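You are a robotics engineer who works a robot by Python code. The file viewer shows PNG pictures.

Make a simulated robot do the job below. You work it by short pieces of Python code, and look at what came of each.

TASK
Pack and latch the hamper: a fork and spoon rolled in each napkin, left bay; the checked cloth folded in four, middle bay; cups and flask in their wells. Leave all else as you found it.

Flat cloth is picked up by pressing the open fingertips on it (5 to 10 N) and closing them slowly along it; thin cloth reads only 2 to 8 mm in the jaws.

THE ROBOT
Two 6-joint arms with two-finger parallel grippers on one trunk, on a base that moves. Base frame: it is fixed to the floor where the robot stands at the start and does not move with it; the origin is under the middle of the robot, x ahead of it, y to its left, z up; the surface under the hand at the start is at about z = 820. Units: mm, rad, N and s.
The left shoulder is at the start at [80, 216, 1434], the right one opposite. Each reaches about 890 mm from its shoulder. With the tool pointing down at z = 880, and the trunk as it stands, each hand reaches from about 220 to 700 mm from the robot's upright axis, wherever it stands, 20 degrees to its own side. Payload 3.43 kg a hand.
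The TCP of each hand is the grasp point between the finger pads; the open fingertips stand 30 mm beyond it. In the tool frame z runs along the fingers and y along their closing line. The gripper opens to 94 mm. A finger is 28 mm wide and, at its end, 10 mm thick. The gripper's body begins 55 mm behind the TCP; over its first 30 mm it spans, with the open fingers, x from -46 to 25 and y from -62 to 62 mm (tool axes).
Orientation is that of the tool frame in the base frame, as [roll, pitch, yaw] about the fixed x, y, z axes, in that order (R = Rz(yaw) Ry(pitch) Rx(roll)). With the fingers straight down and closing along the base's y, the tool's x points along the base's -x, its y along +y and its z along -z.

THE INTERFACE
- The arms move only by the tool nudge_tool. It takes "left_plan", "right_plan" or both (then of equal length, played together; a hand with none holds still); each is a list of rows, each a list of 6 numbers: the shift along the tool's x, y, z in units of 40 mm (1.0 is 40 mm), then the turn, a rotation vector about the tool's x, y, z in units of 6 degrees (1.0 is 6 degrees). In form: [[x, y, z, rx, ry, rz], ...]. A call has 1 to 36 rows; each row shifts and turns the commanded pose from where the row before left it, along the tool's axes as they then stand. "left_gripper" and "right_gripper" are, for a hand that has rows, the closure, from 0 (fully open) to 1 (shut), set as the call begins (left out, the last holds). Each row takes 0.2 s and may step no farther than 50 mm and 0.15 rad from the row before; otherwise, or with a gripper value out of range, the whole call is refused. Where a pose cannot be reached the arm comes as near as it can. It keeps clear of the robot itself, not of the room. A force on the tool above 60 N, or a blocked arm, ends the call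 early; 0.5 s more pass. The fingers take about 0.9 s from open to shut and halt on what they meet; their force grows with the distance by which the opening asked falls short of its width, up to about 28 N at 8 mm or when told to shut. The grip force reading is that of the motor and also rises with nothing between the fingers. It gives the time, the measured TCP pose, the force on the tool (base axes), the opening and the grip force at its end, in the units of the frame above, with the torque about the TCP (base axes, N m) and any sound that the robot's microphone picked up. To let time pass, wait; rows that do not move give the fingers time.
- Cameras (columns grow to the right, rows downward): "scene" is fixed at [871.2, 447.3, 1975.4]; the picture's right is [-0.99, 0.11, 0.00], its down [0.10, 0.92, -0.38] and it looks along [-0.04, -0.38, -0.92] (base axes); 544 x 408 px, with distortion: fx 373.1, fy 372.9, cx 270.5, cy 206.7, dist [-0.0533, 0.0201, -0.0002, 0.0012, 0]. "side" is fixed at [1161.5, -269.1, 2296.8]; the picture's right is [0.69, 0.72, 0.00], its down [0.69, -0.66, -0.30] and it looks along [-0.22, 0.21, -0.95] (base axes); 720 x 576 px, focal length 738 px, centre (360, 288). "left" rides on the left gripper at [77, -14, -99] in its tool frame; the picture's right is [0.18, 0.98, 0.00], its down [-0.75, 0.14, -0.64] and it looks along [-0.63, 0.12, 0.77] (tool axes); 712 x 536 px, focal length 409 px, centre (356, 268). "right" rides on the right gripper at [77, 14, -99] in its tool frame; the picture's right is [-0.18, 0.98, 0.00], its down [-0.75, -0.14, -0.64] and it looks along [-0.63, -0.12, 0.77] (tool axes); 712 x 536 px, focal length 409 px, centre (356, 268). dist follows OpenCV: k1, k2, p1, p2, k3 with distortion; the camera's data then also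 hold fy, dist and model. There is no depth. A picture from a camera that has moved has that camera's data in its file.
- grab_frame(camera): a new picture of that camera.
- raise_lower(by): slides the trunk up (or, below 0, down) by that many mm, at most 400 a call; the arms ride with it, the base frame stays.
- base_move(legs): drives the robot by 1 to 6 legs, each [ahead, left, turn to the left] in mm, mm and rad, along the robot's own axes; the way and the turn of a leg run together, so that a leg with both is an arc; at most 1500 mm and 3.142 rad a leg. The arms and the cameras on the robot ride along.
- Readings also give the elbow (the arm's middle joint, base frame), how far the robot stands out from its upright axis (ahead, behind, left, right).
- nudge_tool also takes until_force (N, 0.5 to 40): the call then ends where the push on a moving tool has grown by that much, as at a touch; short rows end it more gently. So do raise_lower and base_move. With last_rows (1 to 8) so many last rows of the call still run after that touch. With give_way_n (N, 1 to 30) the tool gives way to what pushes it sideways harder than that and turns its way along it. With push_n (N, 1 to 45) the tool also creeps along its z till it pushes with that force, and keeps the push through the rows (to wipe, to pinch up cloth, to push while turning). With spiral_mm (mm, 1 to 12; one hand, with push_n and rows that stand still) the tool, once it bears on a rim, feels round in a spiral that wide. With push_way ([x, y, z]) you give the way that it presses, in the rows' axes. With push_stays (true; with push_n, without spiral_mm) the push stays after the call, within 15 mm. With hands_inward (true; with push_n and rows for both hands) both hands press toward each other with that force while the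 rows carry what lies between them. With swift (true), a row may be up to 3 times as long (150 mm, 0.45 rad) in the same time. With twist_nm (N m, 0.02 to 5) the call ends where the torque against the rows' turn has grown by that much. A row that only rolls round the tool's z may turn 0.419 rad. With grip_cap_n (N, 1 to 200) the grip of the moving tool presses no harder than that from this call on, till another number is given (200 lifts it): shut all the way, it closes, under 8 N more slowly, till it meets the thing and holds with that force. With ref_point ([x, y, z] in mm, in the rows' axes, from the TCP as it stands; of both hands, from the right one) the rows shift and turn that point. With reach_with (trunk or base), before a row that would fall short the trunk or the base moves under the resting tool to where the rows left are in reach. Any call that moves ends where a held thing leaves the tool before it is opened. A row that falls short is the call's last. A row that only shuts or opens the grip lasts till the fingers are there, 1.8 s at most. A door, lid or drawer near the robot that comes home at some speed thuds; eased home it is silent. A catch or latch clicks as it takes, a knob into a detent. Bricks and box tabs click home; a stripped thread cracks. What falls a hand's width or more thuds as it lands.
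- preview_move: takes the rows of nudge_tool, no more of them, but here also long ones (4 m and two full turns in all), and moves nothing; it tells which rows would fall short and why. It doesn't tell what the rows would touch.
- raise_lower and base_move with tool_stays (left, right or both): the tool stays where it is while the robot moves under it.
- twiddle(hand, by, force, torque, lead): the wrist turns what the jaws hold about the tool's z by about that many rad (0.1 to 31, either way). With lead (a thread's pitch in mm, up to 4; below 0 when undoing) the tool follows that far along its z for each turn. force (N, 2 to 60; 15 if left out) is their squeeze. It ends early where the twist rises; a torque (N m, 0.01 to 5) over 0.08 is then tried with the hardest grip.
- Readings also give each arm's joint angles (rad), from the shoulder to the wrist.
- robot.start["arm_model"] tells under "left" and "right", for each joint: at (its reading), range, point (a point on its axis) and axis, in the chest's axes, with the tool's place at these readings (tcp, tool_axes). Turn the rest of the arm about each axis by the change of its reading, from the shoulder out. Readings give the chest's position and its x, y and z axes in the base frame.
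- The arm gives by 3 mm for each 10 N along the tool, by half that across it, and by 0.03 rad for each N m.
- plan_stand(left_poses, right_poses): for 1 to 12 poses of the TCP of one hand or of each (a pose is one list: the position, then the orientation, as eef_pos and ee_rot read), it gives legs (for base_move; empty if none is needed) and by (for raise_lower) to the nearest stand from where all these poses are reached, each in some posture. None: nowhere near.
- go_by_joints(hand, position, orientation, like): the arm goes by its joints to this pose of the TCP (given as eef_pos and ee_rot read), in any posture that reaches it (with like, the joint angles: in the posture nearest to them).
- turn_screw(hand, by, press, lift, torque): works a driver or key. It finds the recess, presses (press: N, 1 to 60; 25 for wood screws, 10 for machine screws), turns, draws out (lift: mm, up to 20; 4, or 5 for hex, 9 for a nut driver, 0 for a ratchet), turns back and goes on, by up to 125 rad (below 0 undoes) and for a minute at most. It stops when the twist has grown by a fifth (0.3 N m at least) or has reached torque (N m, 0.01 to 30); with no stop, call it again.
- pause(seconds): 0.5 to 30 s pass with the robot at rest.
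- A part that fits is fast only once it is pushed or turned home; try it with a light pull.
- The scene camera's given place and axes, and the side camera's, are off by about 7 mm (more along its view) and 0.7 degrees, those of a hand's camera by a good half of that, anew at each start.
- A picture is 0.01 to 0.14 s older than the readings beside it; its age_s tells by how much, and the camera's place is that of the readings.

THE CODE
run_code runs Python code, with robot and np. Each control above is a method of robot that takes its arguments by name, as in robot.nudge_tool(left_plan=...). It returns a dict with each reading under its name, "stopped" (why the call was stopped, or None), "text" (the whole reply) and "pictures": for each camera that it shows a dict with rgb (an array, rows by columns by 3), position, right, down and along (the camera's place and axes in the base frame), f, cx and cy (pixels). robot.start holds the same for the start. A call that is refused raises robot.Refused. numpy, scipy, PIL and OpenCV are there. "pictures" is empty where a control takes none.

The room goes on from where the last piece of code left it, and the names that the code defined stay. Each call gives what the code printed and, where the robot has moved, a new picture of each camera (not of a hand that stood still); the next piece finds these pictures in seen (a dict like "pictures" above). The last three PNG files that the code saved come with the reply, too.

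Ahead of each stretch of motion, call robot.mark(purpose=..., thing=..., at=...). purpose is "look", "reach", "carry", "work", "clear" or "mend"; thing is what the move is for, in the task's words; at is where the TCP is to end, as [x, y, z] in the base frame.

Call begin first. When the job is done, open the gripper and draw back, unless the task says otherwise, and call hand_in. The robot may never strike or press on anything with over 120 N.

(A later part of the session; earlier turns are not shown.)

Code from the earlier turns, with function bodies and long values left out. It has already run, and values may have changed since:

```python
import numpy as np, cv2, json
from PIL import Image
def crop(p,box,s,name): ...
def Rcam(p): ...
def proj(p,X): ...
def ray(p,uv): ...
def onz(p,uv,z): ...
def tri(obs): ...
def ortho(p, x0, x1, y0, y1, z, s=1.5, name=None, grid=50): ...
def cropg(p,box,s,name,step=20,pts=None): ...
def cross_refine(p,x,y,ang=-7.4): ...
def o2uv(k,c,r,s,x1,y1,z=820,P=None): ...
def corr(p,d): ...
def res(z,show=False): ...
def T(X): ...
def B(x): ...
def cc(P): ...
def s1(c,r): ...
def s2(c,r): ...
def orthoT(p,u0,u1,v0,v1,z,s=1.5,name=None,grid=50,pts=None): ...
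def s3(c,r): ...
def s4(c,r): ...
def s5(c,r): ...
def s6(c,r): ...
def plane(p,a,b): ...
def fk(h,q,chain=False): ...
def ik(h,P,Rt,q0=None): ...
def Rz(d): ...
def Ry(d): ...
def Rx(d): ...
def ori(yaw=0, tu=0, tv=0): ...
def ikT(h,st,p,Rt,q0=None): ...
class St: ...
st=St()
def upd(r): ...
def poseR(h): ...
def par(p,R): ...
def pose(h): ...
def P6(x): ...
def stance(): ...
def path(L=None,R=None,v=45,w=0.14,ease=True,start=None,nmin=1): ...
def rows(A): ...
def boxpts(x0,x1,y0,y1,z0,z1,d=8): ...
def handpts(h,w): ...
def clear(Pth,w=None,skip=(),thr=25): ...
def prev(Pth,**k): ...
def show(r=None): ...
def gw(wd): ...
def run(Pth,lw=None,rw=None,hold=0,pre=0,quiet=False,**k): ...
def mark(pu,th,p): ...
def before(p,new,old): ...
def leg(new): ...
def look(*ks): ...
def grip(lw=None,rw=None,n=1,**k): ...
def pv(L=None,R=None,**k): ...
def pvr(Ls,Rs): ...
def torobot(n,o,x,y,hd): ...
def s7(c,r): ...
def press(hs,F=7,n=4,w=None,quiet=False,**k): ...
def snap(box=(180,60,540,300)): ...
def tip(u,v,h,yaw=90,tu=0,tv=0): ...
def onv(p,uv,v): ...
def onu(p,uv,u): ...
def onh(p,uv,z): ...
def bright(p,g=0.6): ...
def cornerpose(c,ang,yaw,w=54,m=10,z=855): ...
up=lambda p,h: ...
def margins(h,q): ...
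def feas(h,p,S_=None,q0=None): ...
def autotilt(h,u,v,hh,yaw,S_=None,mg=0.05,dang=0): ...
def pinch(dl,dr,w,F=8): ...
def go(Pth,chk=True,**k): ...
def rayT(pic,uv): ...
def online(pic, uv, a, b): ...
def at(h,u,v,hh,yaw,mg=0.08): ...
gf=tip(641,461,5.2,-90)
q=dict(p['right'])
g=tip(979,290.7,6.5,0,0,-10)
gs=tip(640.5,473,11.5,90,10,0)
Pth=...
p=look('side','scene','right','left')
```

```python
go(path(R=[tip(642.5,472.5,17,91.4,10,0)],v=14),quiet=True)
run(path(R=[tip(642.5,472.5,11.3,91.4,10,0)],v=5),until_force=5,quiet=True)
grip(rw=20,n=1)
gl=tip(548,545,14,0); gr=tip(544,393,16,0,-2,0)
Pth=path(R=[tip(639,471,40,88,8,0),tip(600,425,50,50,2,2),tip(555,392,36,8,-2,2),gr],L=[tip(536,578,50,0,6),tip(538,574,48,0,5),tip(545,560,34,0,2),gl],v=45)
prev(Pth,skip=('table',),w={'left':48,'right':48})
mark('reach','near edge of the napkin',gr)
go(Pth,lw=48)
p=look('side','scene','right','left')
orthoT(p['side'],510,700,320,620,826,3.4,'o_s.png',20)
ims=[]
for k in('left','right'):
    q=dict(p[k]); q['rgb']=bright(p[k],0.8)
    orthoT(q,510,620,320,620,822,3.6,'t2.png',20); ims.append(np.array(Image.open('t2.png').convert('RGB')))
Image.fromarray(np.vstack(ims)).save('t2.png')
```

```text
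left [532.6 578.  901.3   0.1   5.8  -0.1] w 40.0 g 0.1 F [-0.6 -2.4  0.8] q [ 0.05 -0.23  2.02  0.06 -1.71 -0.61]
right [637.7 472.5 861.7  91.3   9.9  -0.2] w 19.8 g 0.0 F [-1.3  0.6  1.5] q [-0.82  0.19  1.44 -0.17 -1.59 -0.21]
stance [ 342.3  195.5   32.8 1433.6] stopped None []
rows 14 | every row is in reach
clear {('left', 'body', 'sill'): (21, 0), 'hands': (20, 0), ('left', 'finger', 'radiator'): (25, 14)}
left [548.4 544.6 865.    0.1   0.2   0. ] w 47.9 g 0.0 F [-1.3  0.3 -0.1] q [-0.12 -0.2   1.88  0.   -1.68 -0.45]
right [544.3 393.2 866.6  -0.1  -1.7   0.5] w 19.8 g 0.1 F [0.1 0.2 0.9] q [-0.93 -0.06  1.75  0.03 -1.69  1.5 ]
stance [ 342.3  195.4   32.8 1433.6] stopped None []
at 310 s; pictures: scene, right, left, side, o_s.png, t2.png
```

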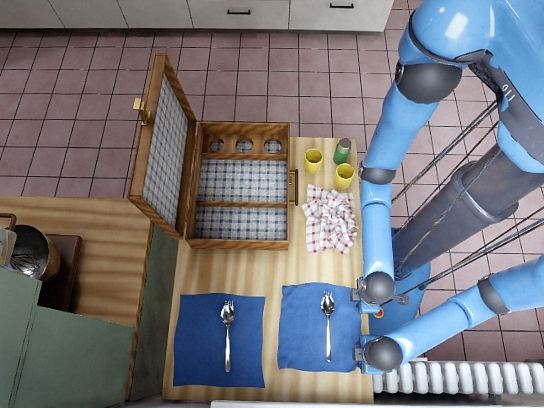

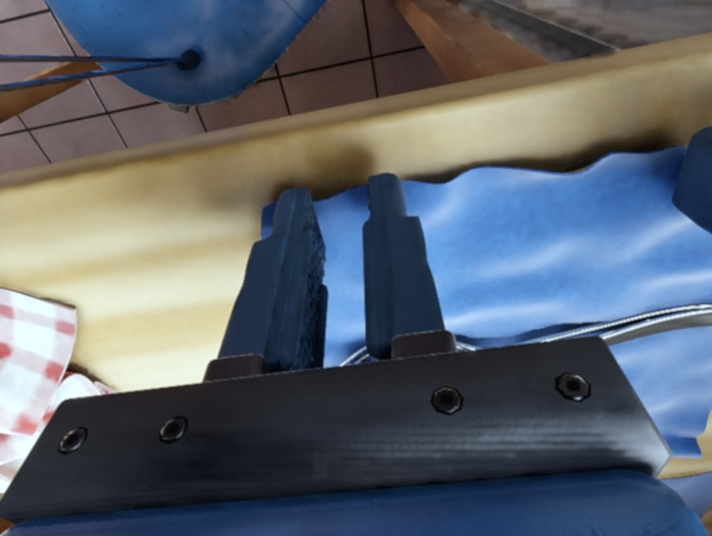

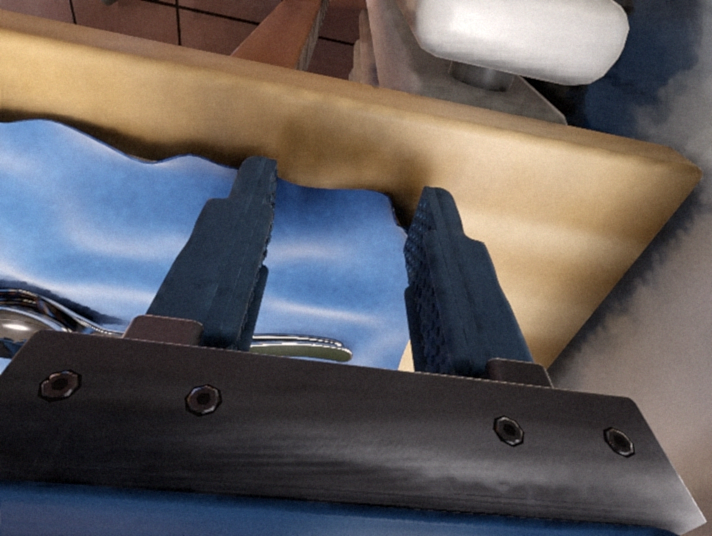

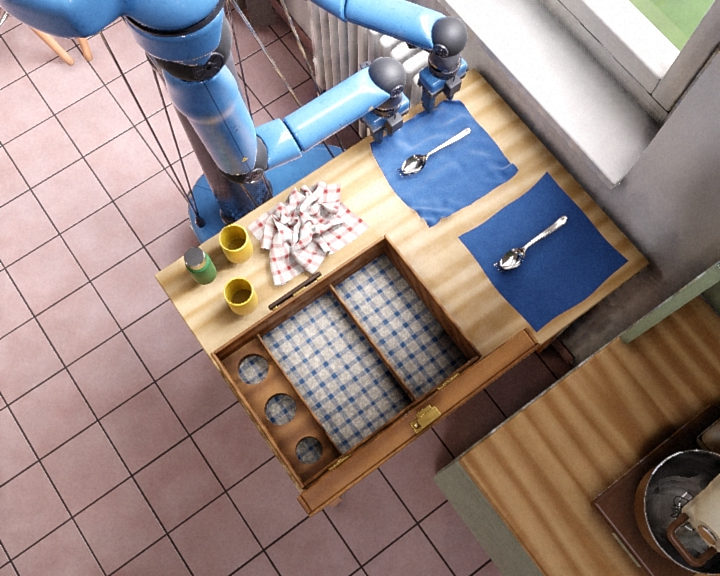

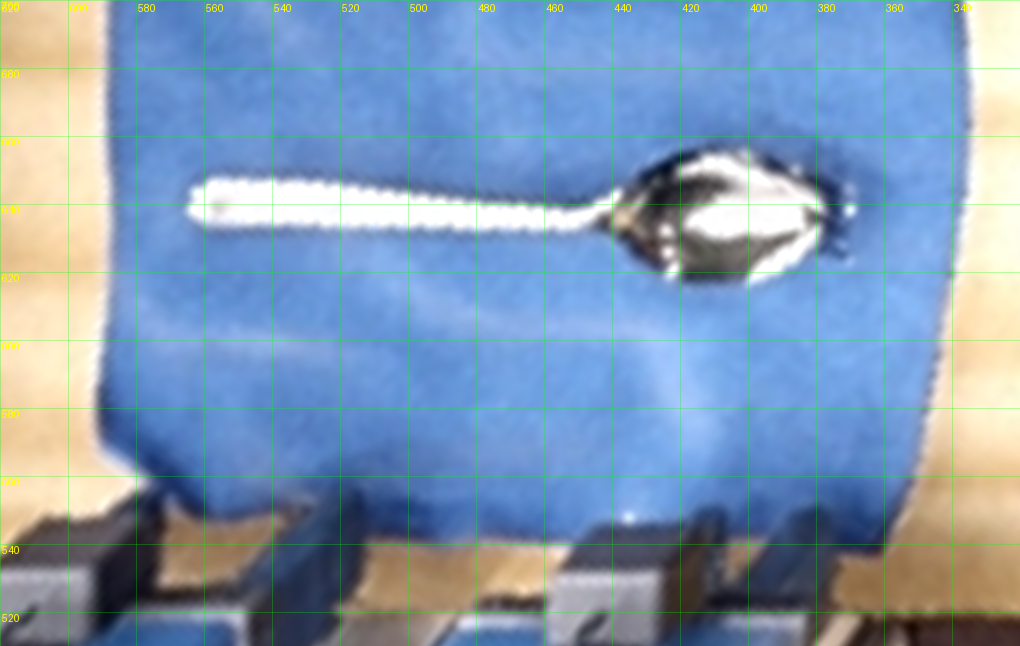

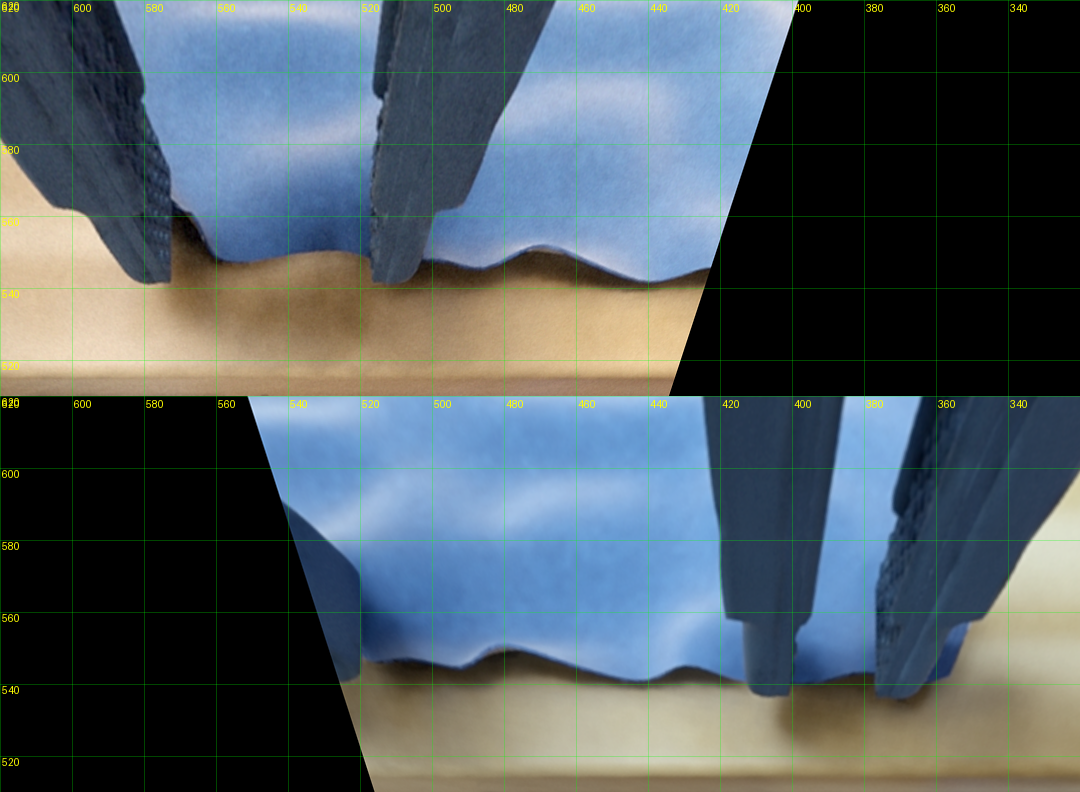

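```python
gl=tip(554,546,3,-10); gr=tip(544,391,3,0)
go(path(L=[gl],R=[gr],v=12),rw=48,pre=1,quiet=True)
press(['left','right'],7,4,quiet=True)
mark('work','near edge of the napkin',tip(615,396,36,0))
pinch([0,-4,0],[0,4,0],48,8)
l,r_=pose('left'),pose('right')
run(path(L=[l+P6([0,-1,.8])],R=[r_+P6([0,1,.8])],nmin=3,ease=False),lw=0,rw=0,grip_cap_n=200,hold=1)
Pth=path(L=[tip(558,542,18,-7,-2),tip(580,542,32,-3,-8),tip(606,542,34,0,-14)],R=[tip(549,396,18,0,-2),tip(572,396,33,0,-8),tip(597,396,37,0,-14)],v=16)
print(clear(Pth,skip=('table',)))
go(Pth)
p=look('side','scene','right','left')
orthoT(p['side'],540,720,320,620,835,3.4,'o_s.png',20)
```

```text
left [553.6 543.  851.5 -10.    0.5   0.3] w 2.2 g 13.5 F [-1.2  0.7  9.3] q [-0.13 -0.19  1.83 -0.   -1.63 -0.62]
right [544.  393.4 851.3   0.1   0.   -0.2] w 2.2 g 6.5 F [-0.7 -0.1  5.2] q [-0.94 -0.05  1.7   0.   -1.65  1.52]
stance [ 341.2  194.2   32.8 1433.8] stopped None []
t 320.4
left [553.6 542.5 851.5 -10.    0.3   0.3] w 2.2 g 13.2 F [-0.9  1.4  6.5] q [-0.13 -0.19  1.83 -0.   -1.63 -0.61]
right [543.8 394.1 851.3   0.1   0.1  -0.2] w 1.8 g 28.2 F [-0.8 -1.5  5. ] q [-0.95 -0.05  1.7  -0.   -1.65  1.52]
stance [ 341.7  194.8   32.9 1433.7] stopped None []
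{('left', 'finger', 'radiator'): (11, 0), 'hands': (20, 2)}
left [613.2 541.7 880.4  -0.3 -14.   -0.1] w 2.2 g 13.4 F [-1.2 -0.7  0.8] q [-0.26  0.09  1.61 -0.08 -1.93 -0.34]
right [605.4 396.7 885.3  -0.1 -14.2  -0.1] w 1.8 g 28.3 F [-3.7  1.7 -0.6] q [-0.64  0.02  1.71  0.24 -1.81  1.25]
stance [ 342.7  195.6   32.8 1433.7] stopped None []
at 323 s; pictures: scene, right, left, side, o_s.png
```

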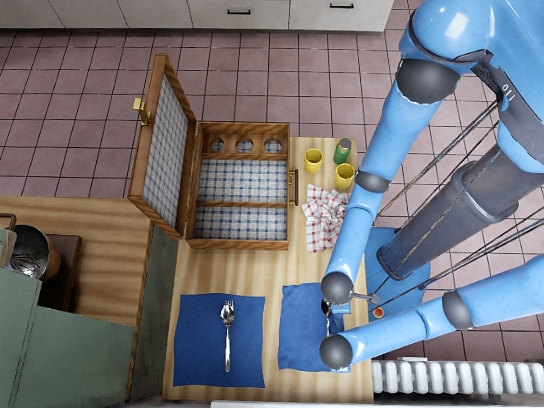

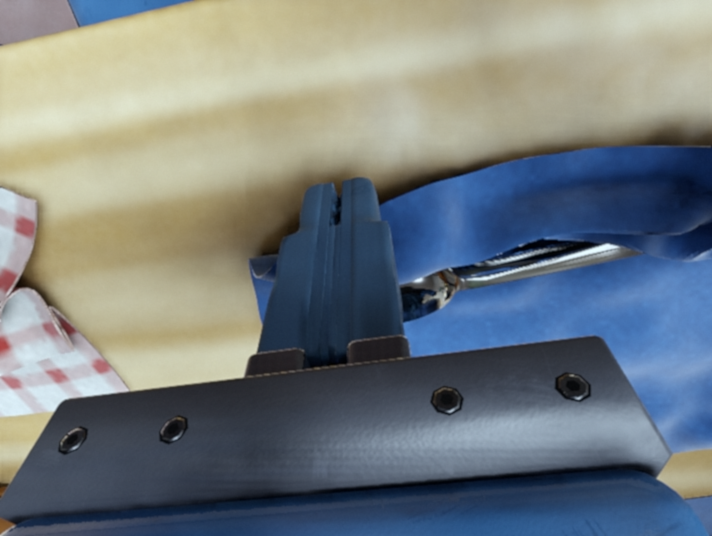

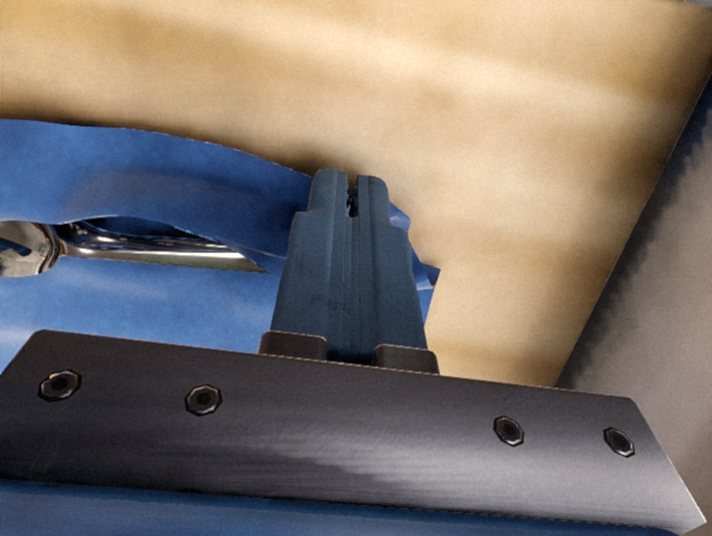

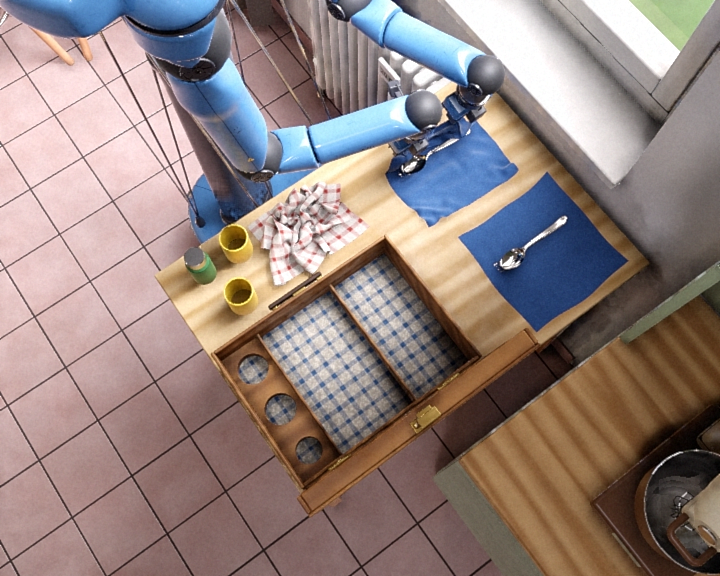

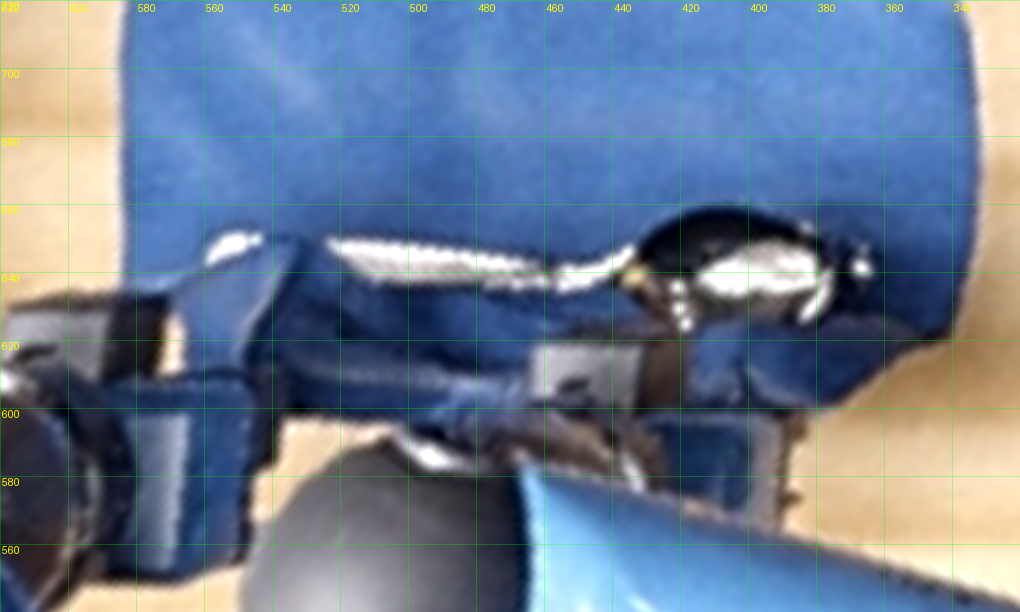

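```python
Pth=path(L=[tip(616,542,32,0,-22),tip(624,542,27,0,-28)],R=[tip(608,396,39,0,-22),tip(618,396,38,0,-28)],v=12)
print(clear(Pth,skip=('table',)))
go(Pth)
p=look('side','scene','right','left')
orthoT(p['side'],540,720,320,620,838,3.4,'o_s.png',20)
```

```text
{'hands': (21, 0)}
NOT RUN: left hand would fall short: row 3 (row 3: joint 5 at its end (1 is at the shoulder); short by 3.0 mm and 0.035 rad; the last pose is in reach with the trunk moved by 50.0 mm; with reach_with the robot looks for a place from which the rows are in reach)
at 323 s; pictures: scene, side, o_s.png
```

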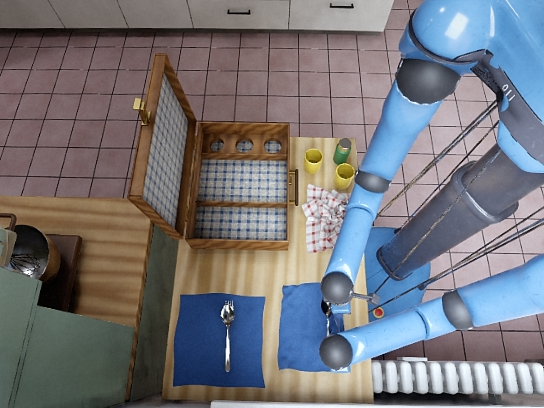

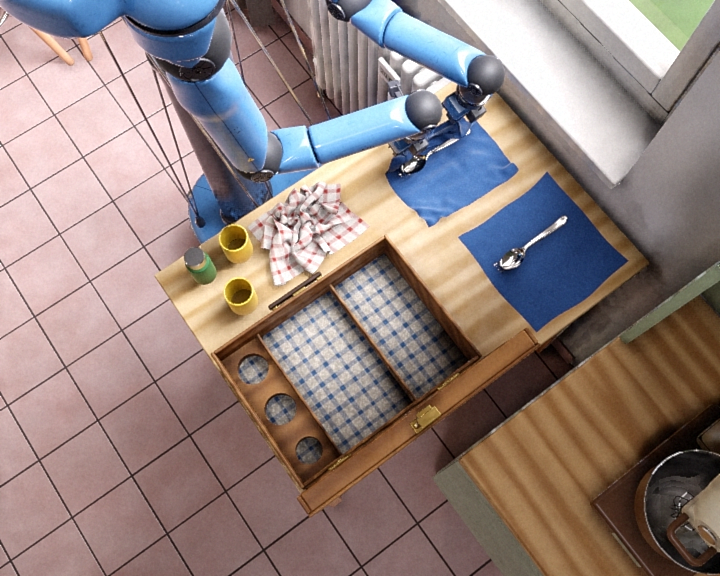

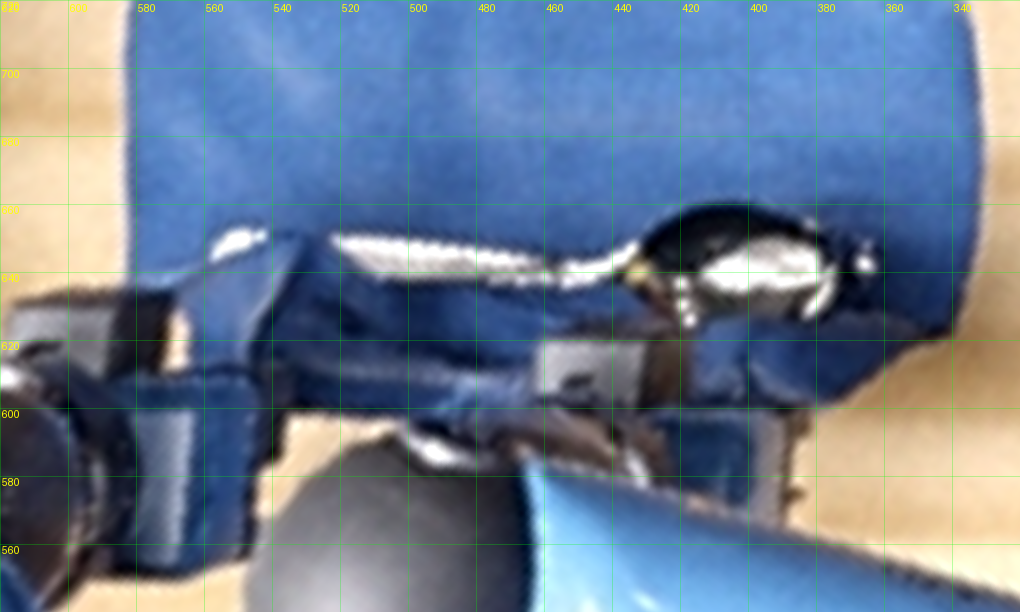

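```python
Pth=path(L=[tip(616,542,31,0,-18),tip(624,542,25,0,-20)],R=[tip(608,396,38,0,-20),tip(619,396,36,0,-24)],v=12)
print(clear(Pth,skip=('table',)))
go(Pth)
p=look('side','scene','right','left')
orthoT(p['side'],540,720,320,620,838,3.4,'o_s.png',20)
```

```text
{'hands': (21, 0)}
left [634.5 542.  873.9   0.1 -20.1  -0.3] w 2.2 g 13.0 F [ 0.3 -0.2  0.4] q [-0.28  0.21  1.41 -0.1  -1.96 -0.31]
right [630.8 396.4 884.9   0.1 -24.1   0.3] w 1.8 g 28.0 F [-3.1  1.5  0.8] q [-0.49  0.08  1.59  0.38 -1.86  1.14]
stance [ 342.3  195.5   32.8 1433.7] stopped None []
at 324 s; pictures: scene, right, left, side, o_s.png
```

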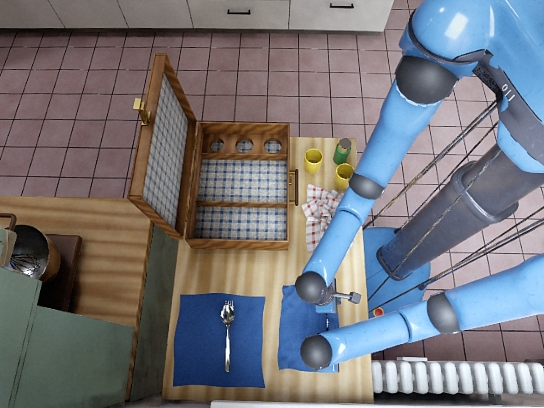

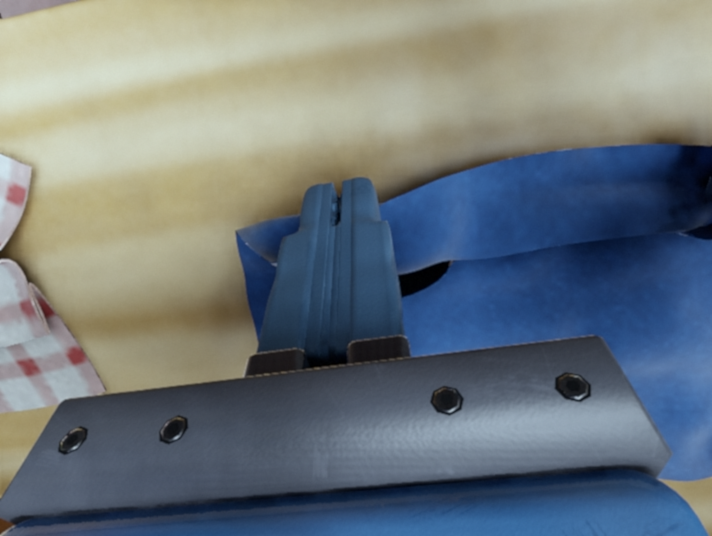

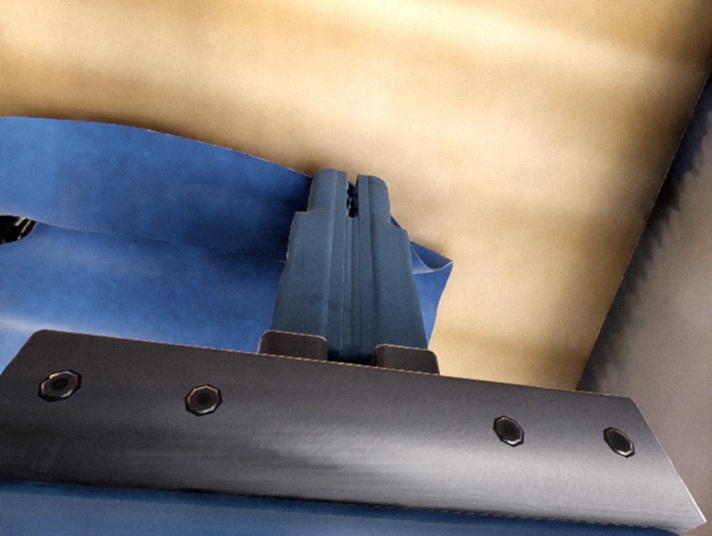

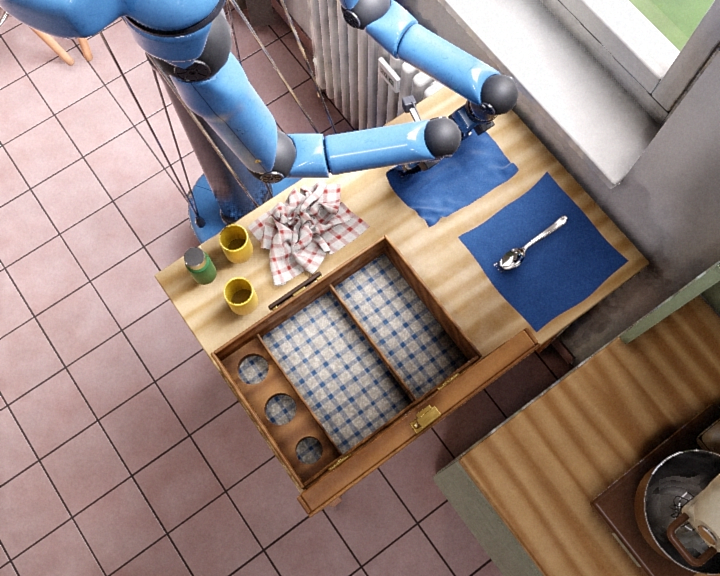

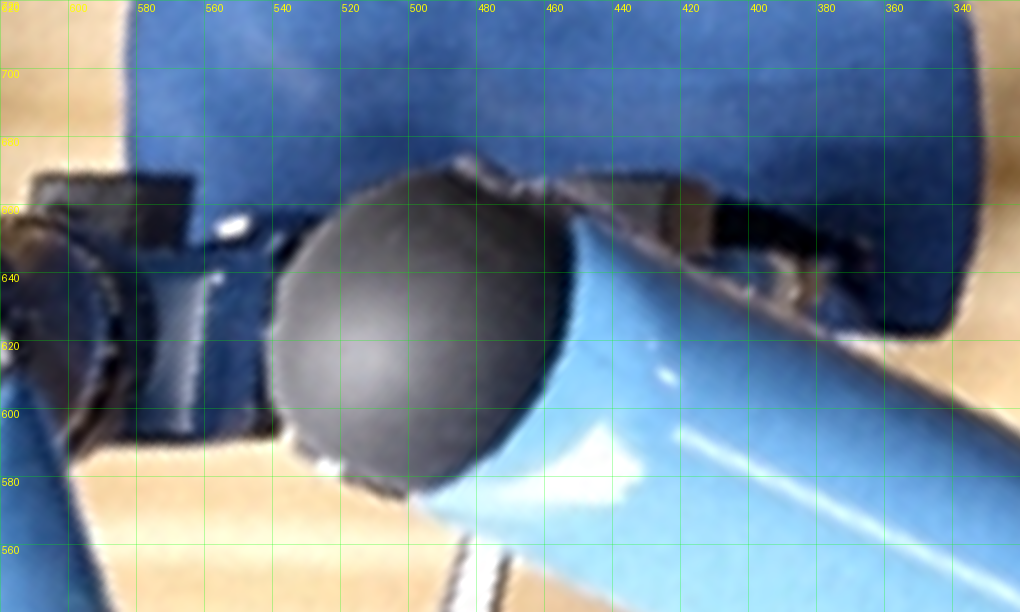

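```python
Pth=path(L=[tip(624,544,26,0,-20)],R=[tip(619,394,36,0,-24)],v=12,nmin=2,ease=False)
go(Pth,lw=14,rw=14,quiet=True,hold=1)
Pth=path(L=[tip(608,545,32,0,-14),tip(590,545,26,0,-4)],R=[tip(603,394,42,0,-16),tip(584,395,32,0,-4)],v=16)
print(clear(Pth,skip=('table',)))
go(Pth)
p=look('side','scene','right','left')
orthoT(p['side'],540,720,320,620,838,3.4,'o_s.png',20)
orthoT(p['scene'],540,720,320,620,838,3.4,'o_c.png',20)
```

```text
{'hands': (25, 0)}
left [592.4 544.8 876.6  -0.1  -4.1  -0. ] w 14.0 g 0.0 F [ 0.9 -0.7  0.9] q [-0.2  -0.05  1.77 -0.03 -1.79 -0.39]
right [586.2 394.8 882.7  -0.1  -3.6  -0.1] w 14.0 g 0.1 F [ 0.1 -0.4  0.5] q [-0.78 -0.03  1.77  0.06 -1.75  1.37]
stance [ 342.4  195.4   32.8 1433.7] stopped None []
at 327 s; pictures: scene, right, left, side, o_s.png, o_c.png
```

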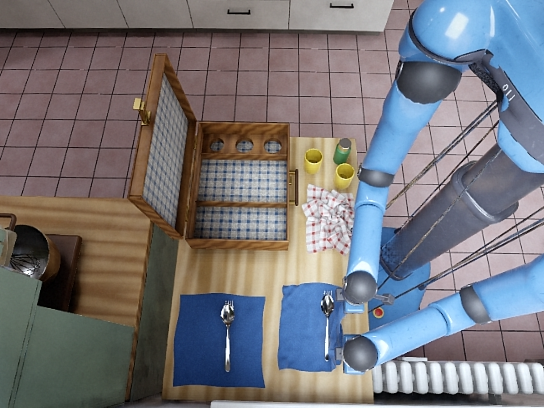

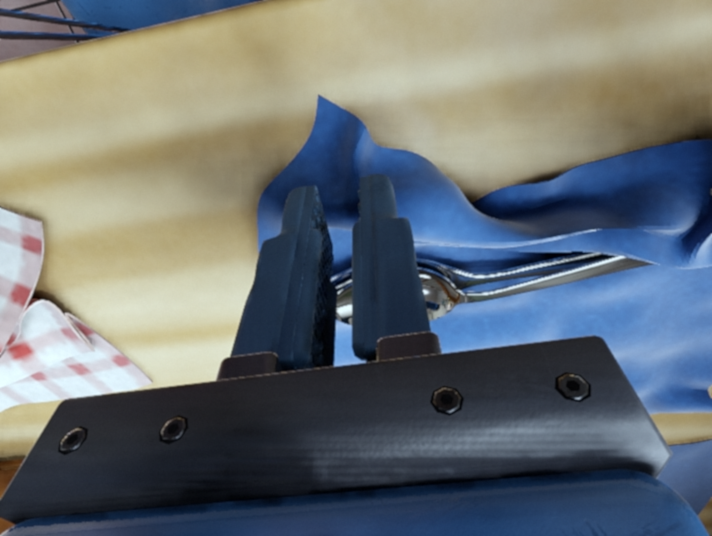

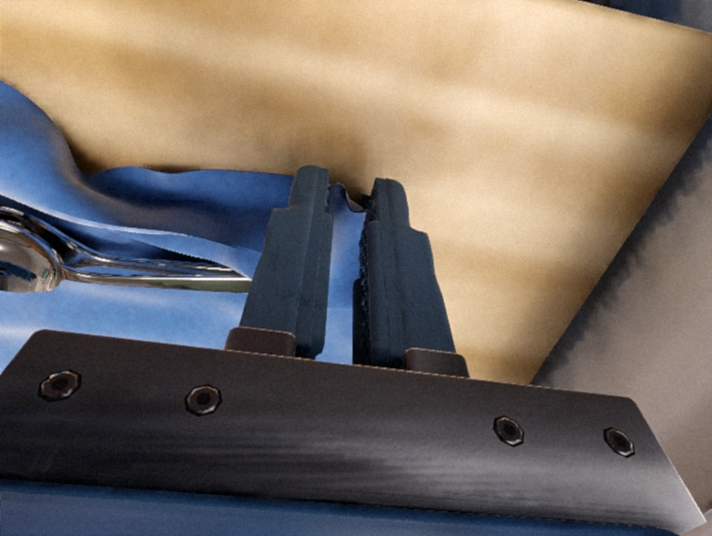

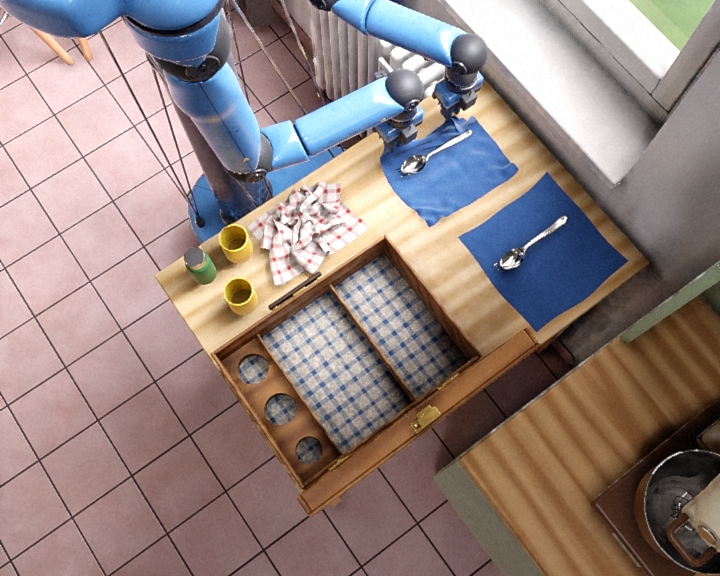

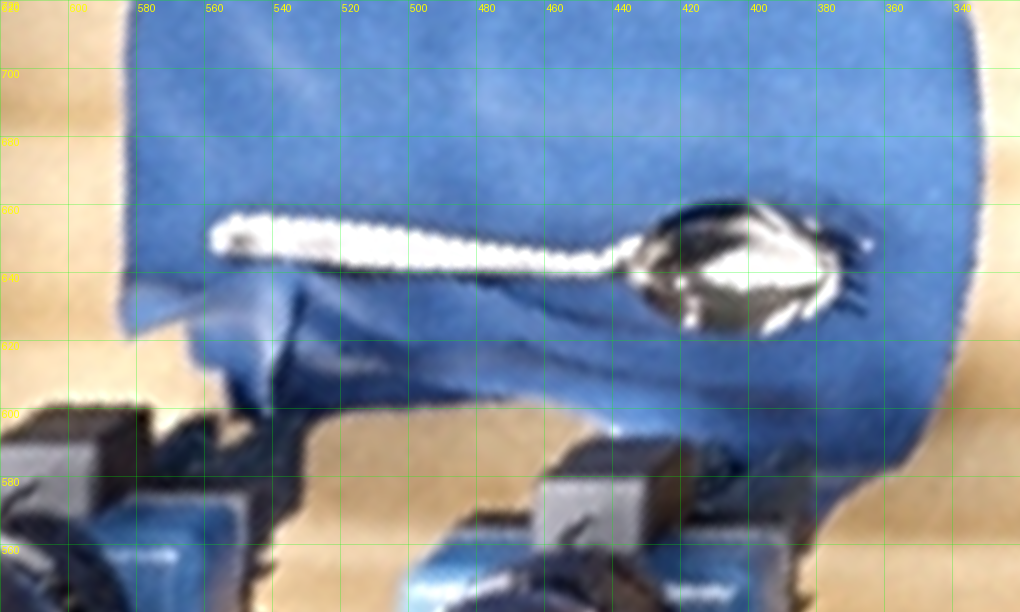

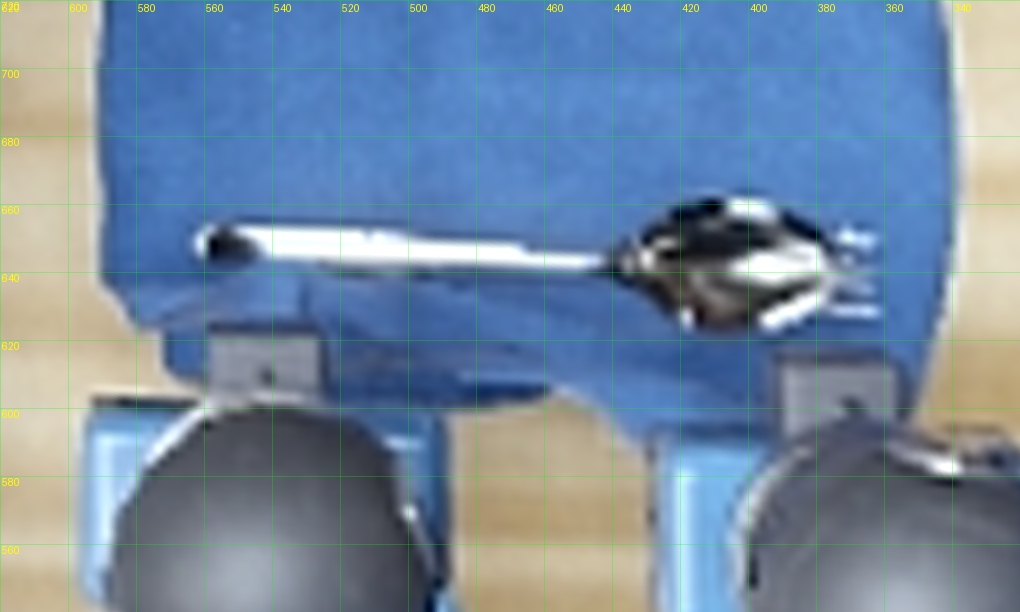

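```python
cropg(bright(p['left'],0.6),(0,60,400,320),2.7,'l.png')
cropg(bright(p['right'],0.6),(240,70,712,330),2.3,'r.png')
ims=[]
for k in('left','right'):
    q=dict(p[k]); q['rgb']=bright(p[k],0.7)
    orthoT(q,550,680,330,610,832,3.8,'t2.png',20); ims.append(np.array(Image.open('t2.png').convert('RGB')))
Image.fromarray(np.vstack(ims)).save('t2.png')
```

```text
at 327 s; pictures: l.png, r.png, t2.png
```

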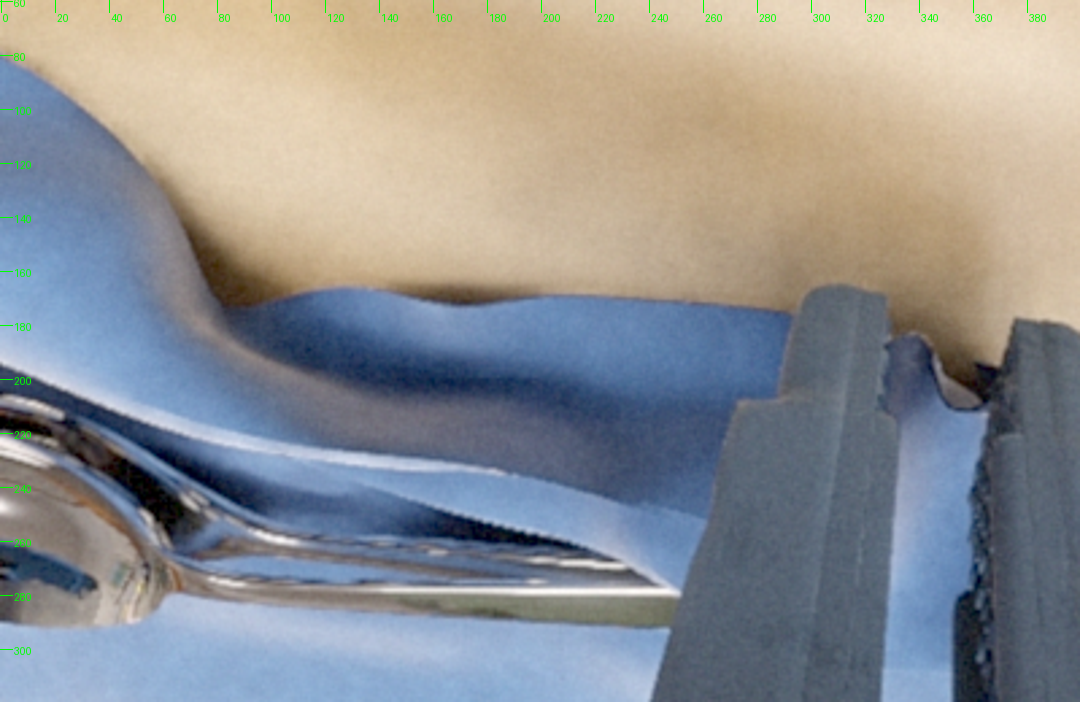

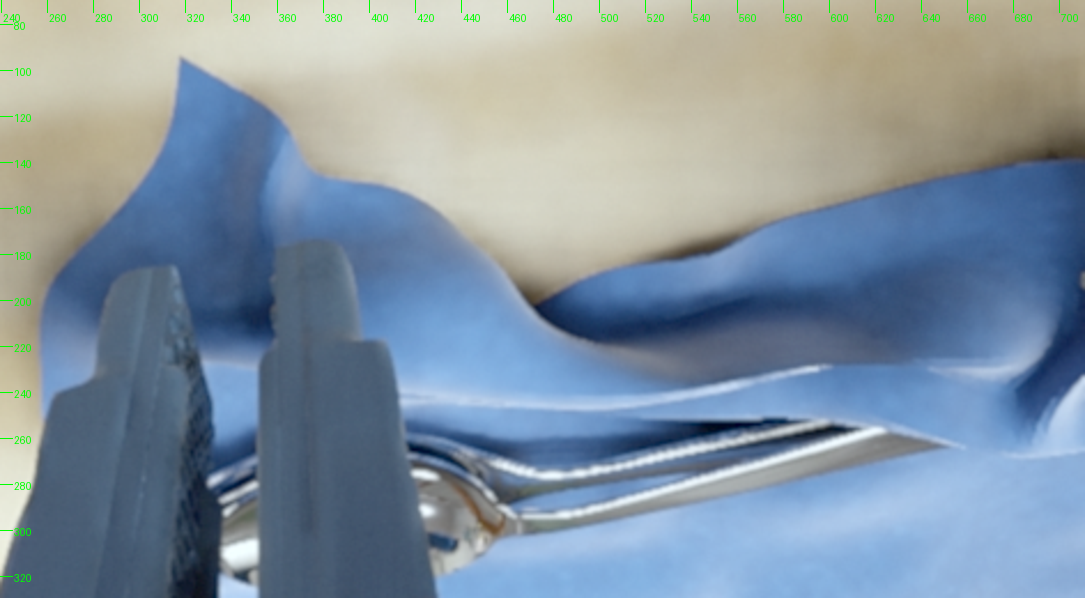

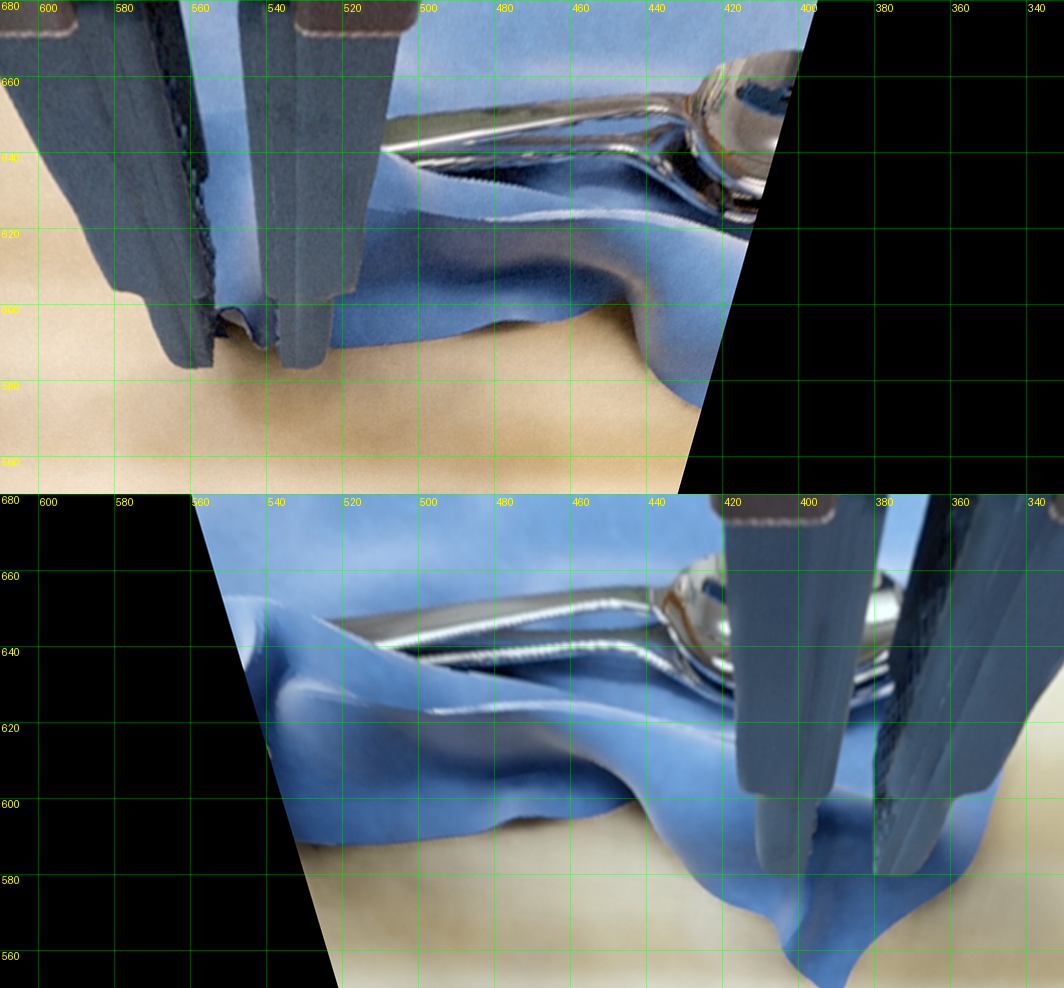

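```python
gl=tip(580,526,4,-90); gr=tip(574,404,4,90)
Pth=path(L=[tip(584,548,42,-20),tip(580,540,40,-65),tip(580,527,22,-90),gl],R=[tip(578,392,44,20),tip(574,394,42,65),tip(574,403,24,90),gr],v=30)
prev(Pth,skip=('table',),w={'left':36,'right':36})
mark('mend','near edge of the napkin',gr)
if clear(Pth,w={'left':36,'right':36}).get('hands',(99,))[0]>8:
    go(Pth,lw=36,rw=36)
    p=look('side','right','left')
    ims=[]
    for k in('left','right'):
        q=dict(p[k]); q['rgb']=bright(p[k],0.7)
        orthoT(q,530,660,330,610,822,3.8,'t2.png',20); ims.append(np.array(Image.open('t2.png').convert('RGB')))
    Image.fromarray(np.vstack(ims)).save('t2.png')
```

```text
rows 14 | every row is in reach
clear {'hands': (23, 14), ('left', 'finger', 'radiator'): (19, 14)}
left [579.7 526.5 854.8 -90.   -0.1   0.1] w 36.0 g 0.1 F [-0.2 -0.6  1.1] q [-0.22 -0.14  1.79 -0.   -1.66 -1.92]
right [574.1 404.  854.4  90.1   0.    0. ] w 36.0 g 0.2 F [-2.3  1.3  1.2] q [-0.86 -0.02  1.67  0.   -1.65 -0.14]
stance [ 342.3  195.5   32.8 1433.8] stopped None []
at 330 s; pictures: scene, right, left, side, t2.png
```

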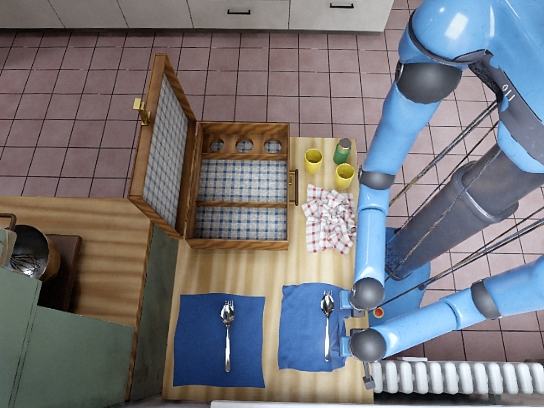

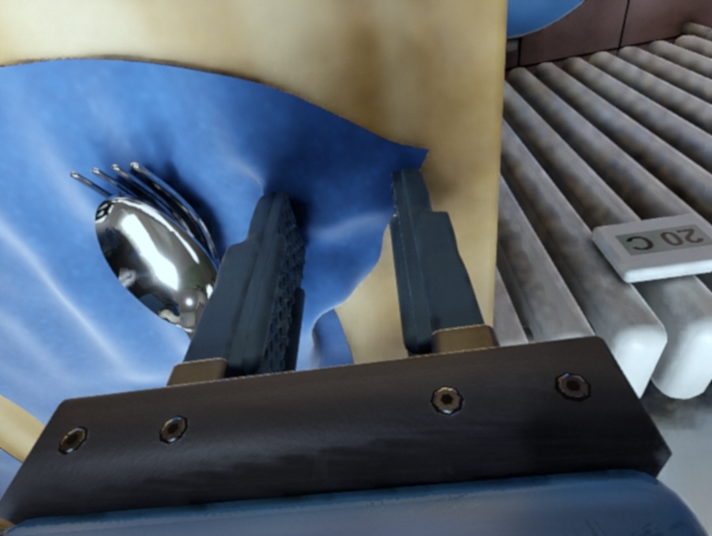

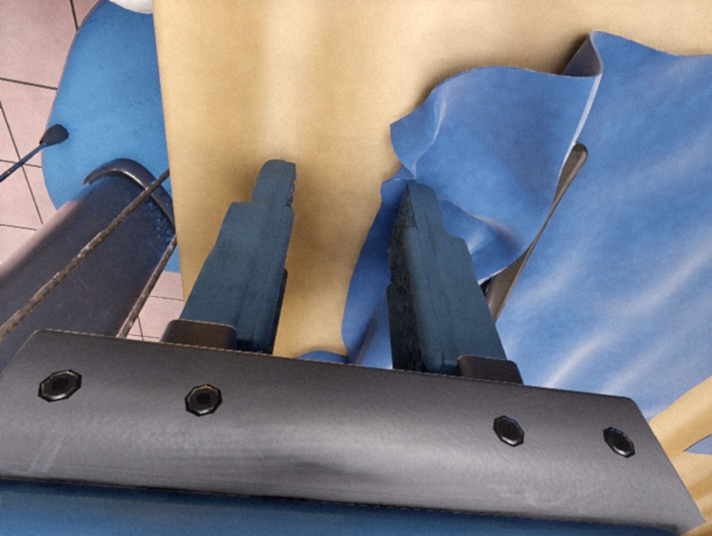

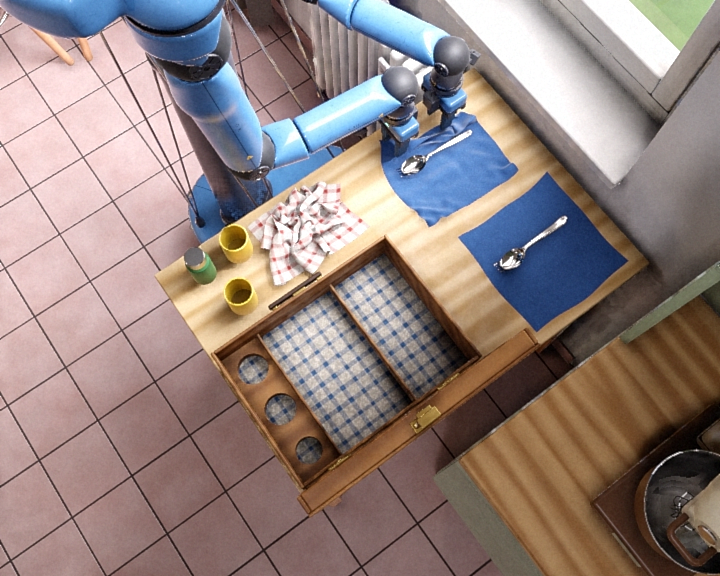

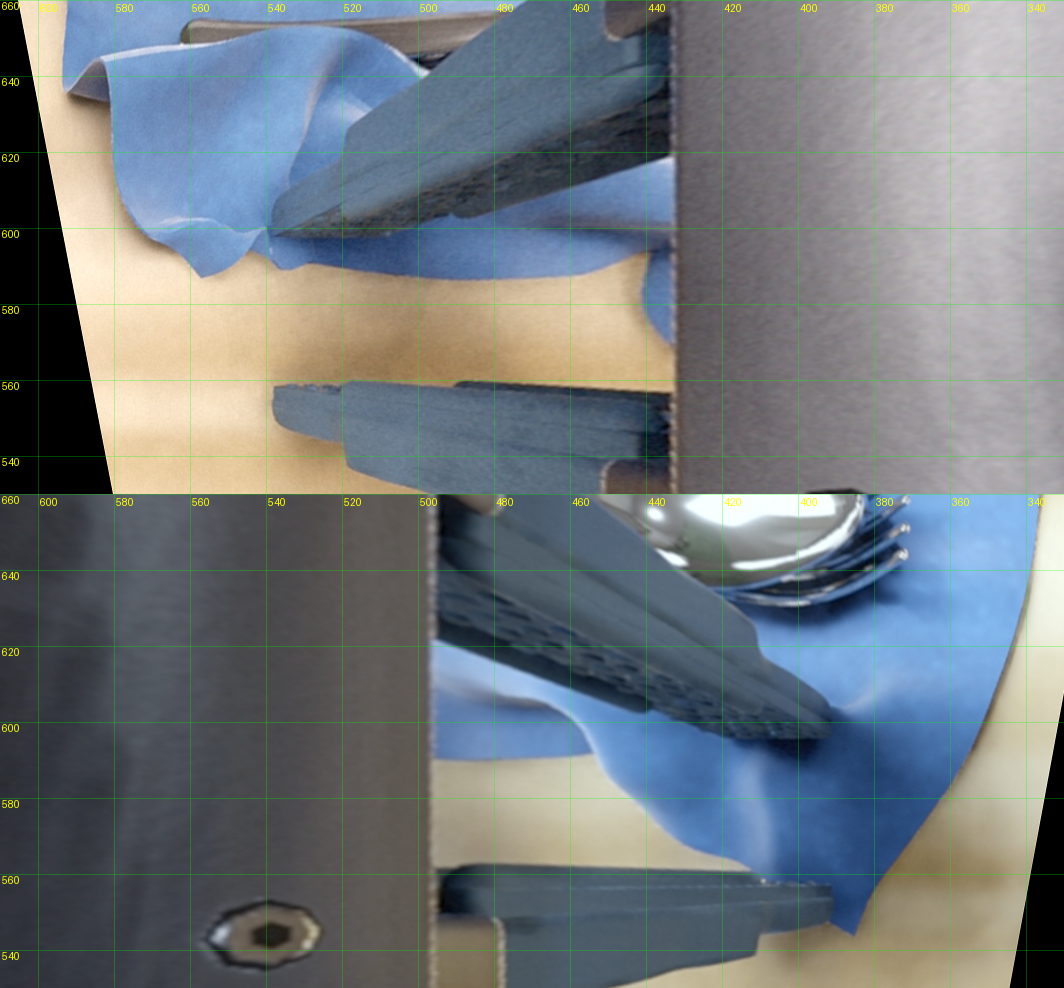

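```python
gl=tip(595,526,3,-90); gr=tip(565,408,3,90)
Pth=path(L=[tip(583,526,16,-90),tip(594,526,18,-90),gl],R=[tip(572,405,12,90),tip(566,408,12,90),gr],v=14)
print(clear(Pth,skip=('table',)))
go(Pth,quiet=True)
press(['left','right'],7,4,quiet=True)
mark('work','near edge of the napkin',tip(672,408,20,90))
pinch([-17,0,0],[8,0,0],36,8)
p=look('side','right','left')
Image.fromarray(snap()).save('t.png')
```

```text
{('left', 'finger', 'radiator'): (18, 5), 'hands': (18, 4)}
left [579.6 525.6 851.  -90.    0.4  -0. ] w 2.2 g 16.7 F [ 3.1 -0.2  8.3] q [-0.22 -0.14  1.78  0.   -1.64 -1.92]
right [571.7 408.4 851.3  90.1  -0.3   0.3] w 9.7 g 5.0 F [-4.4  2.6  7.5] q [-0.87 -0.01  1.65  0.   -1.64 -0.13]
stance [ 341.5  194.5   32.8 1433.8] stopped None []
t 338.3
at 338 s; pictures: scene, right, left, side, t.png
```

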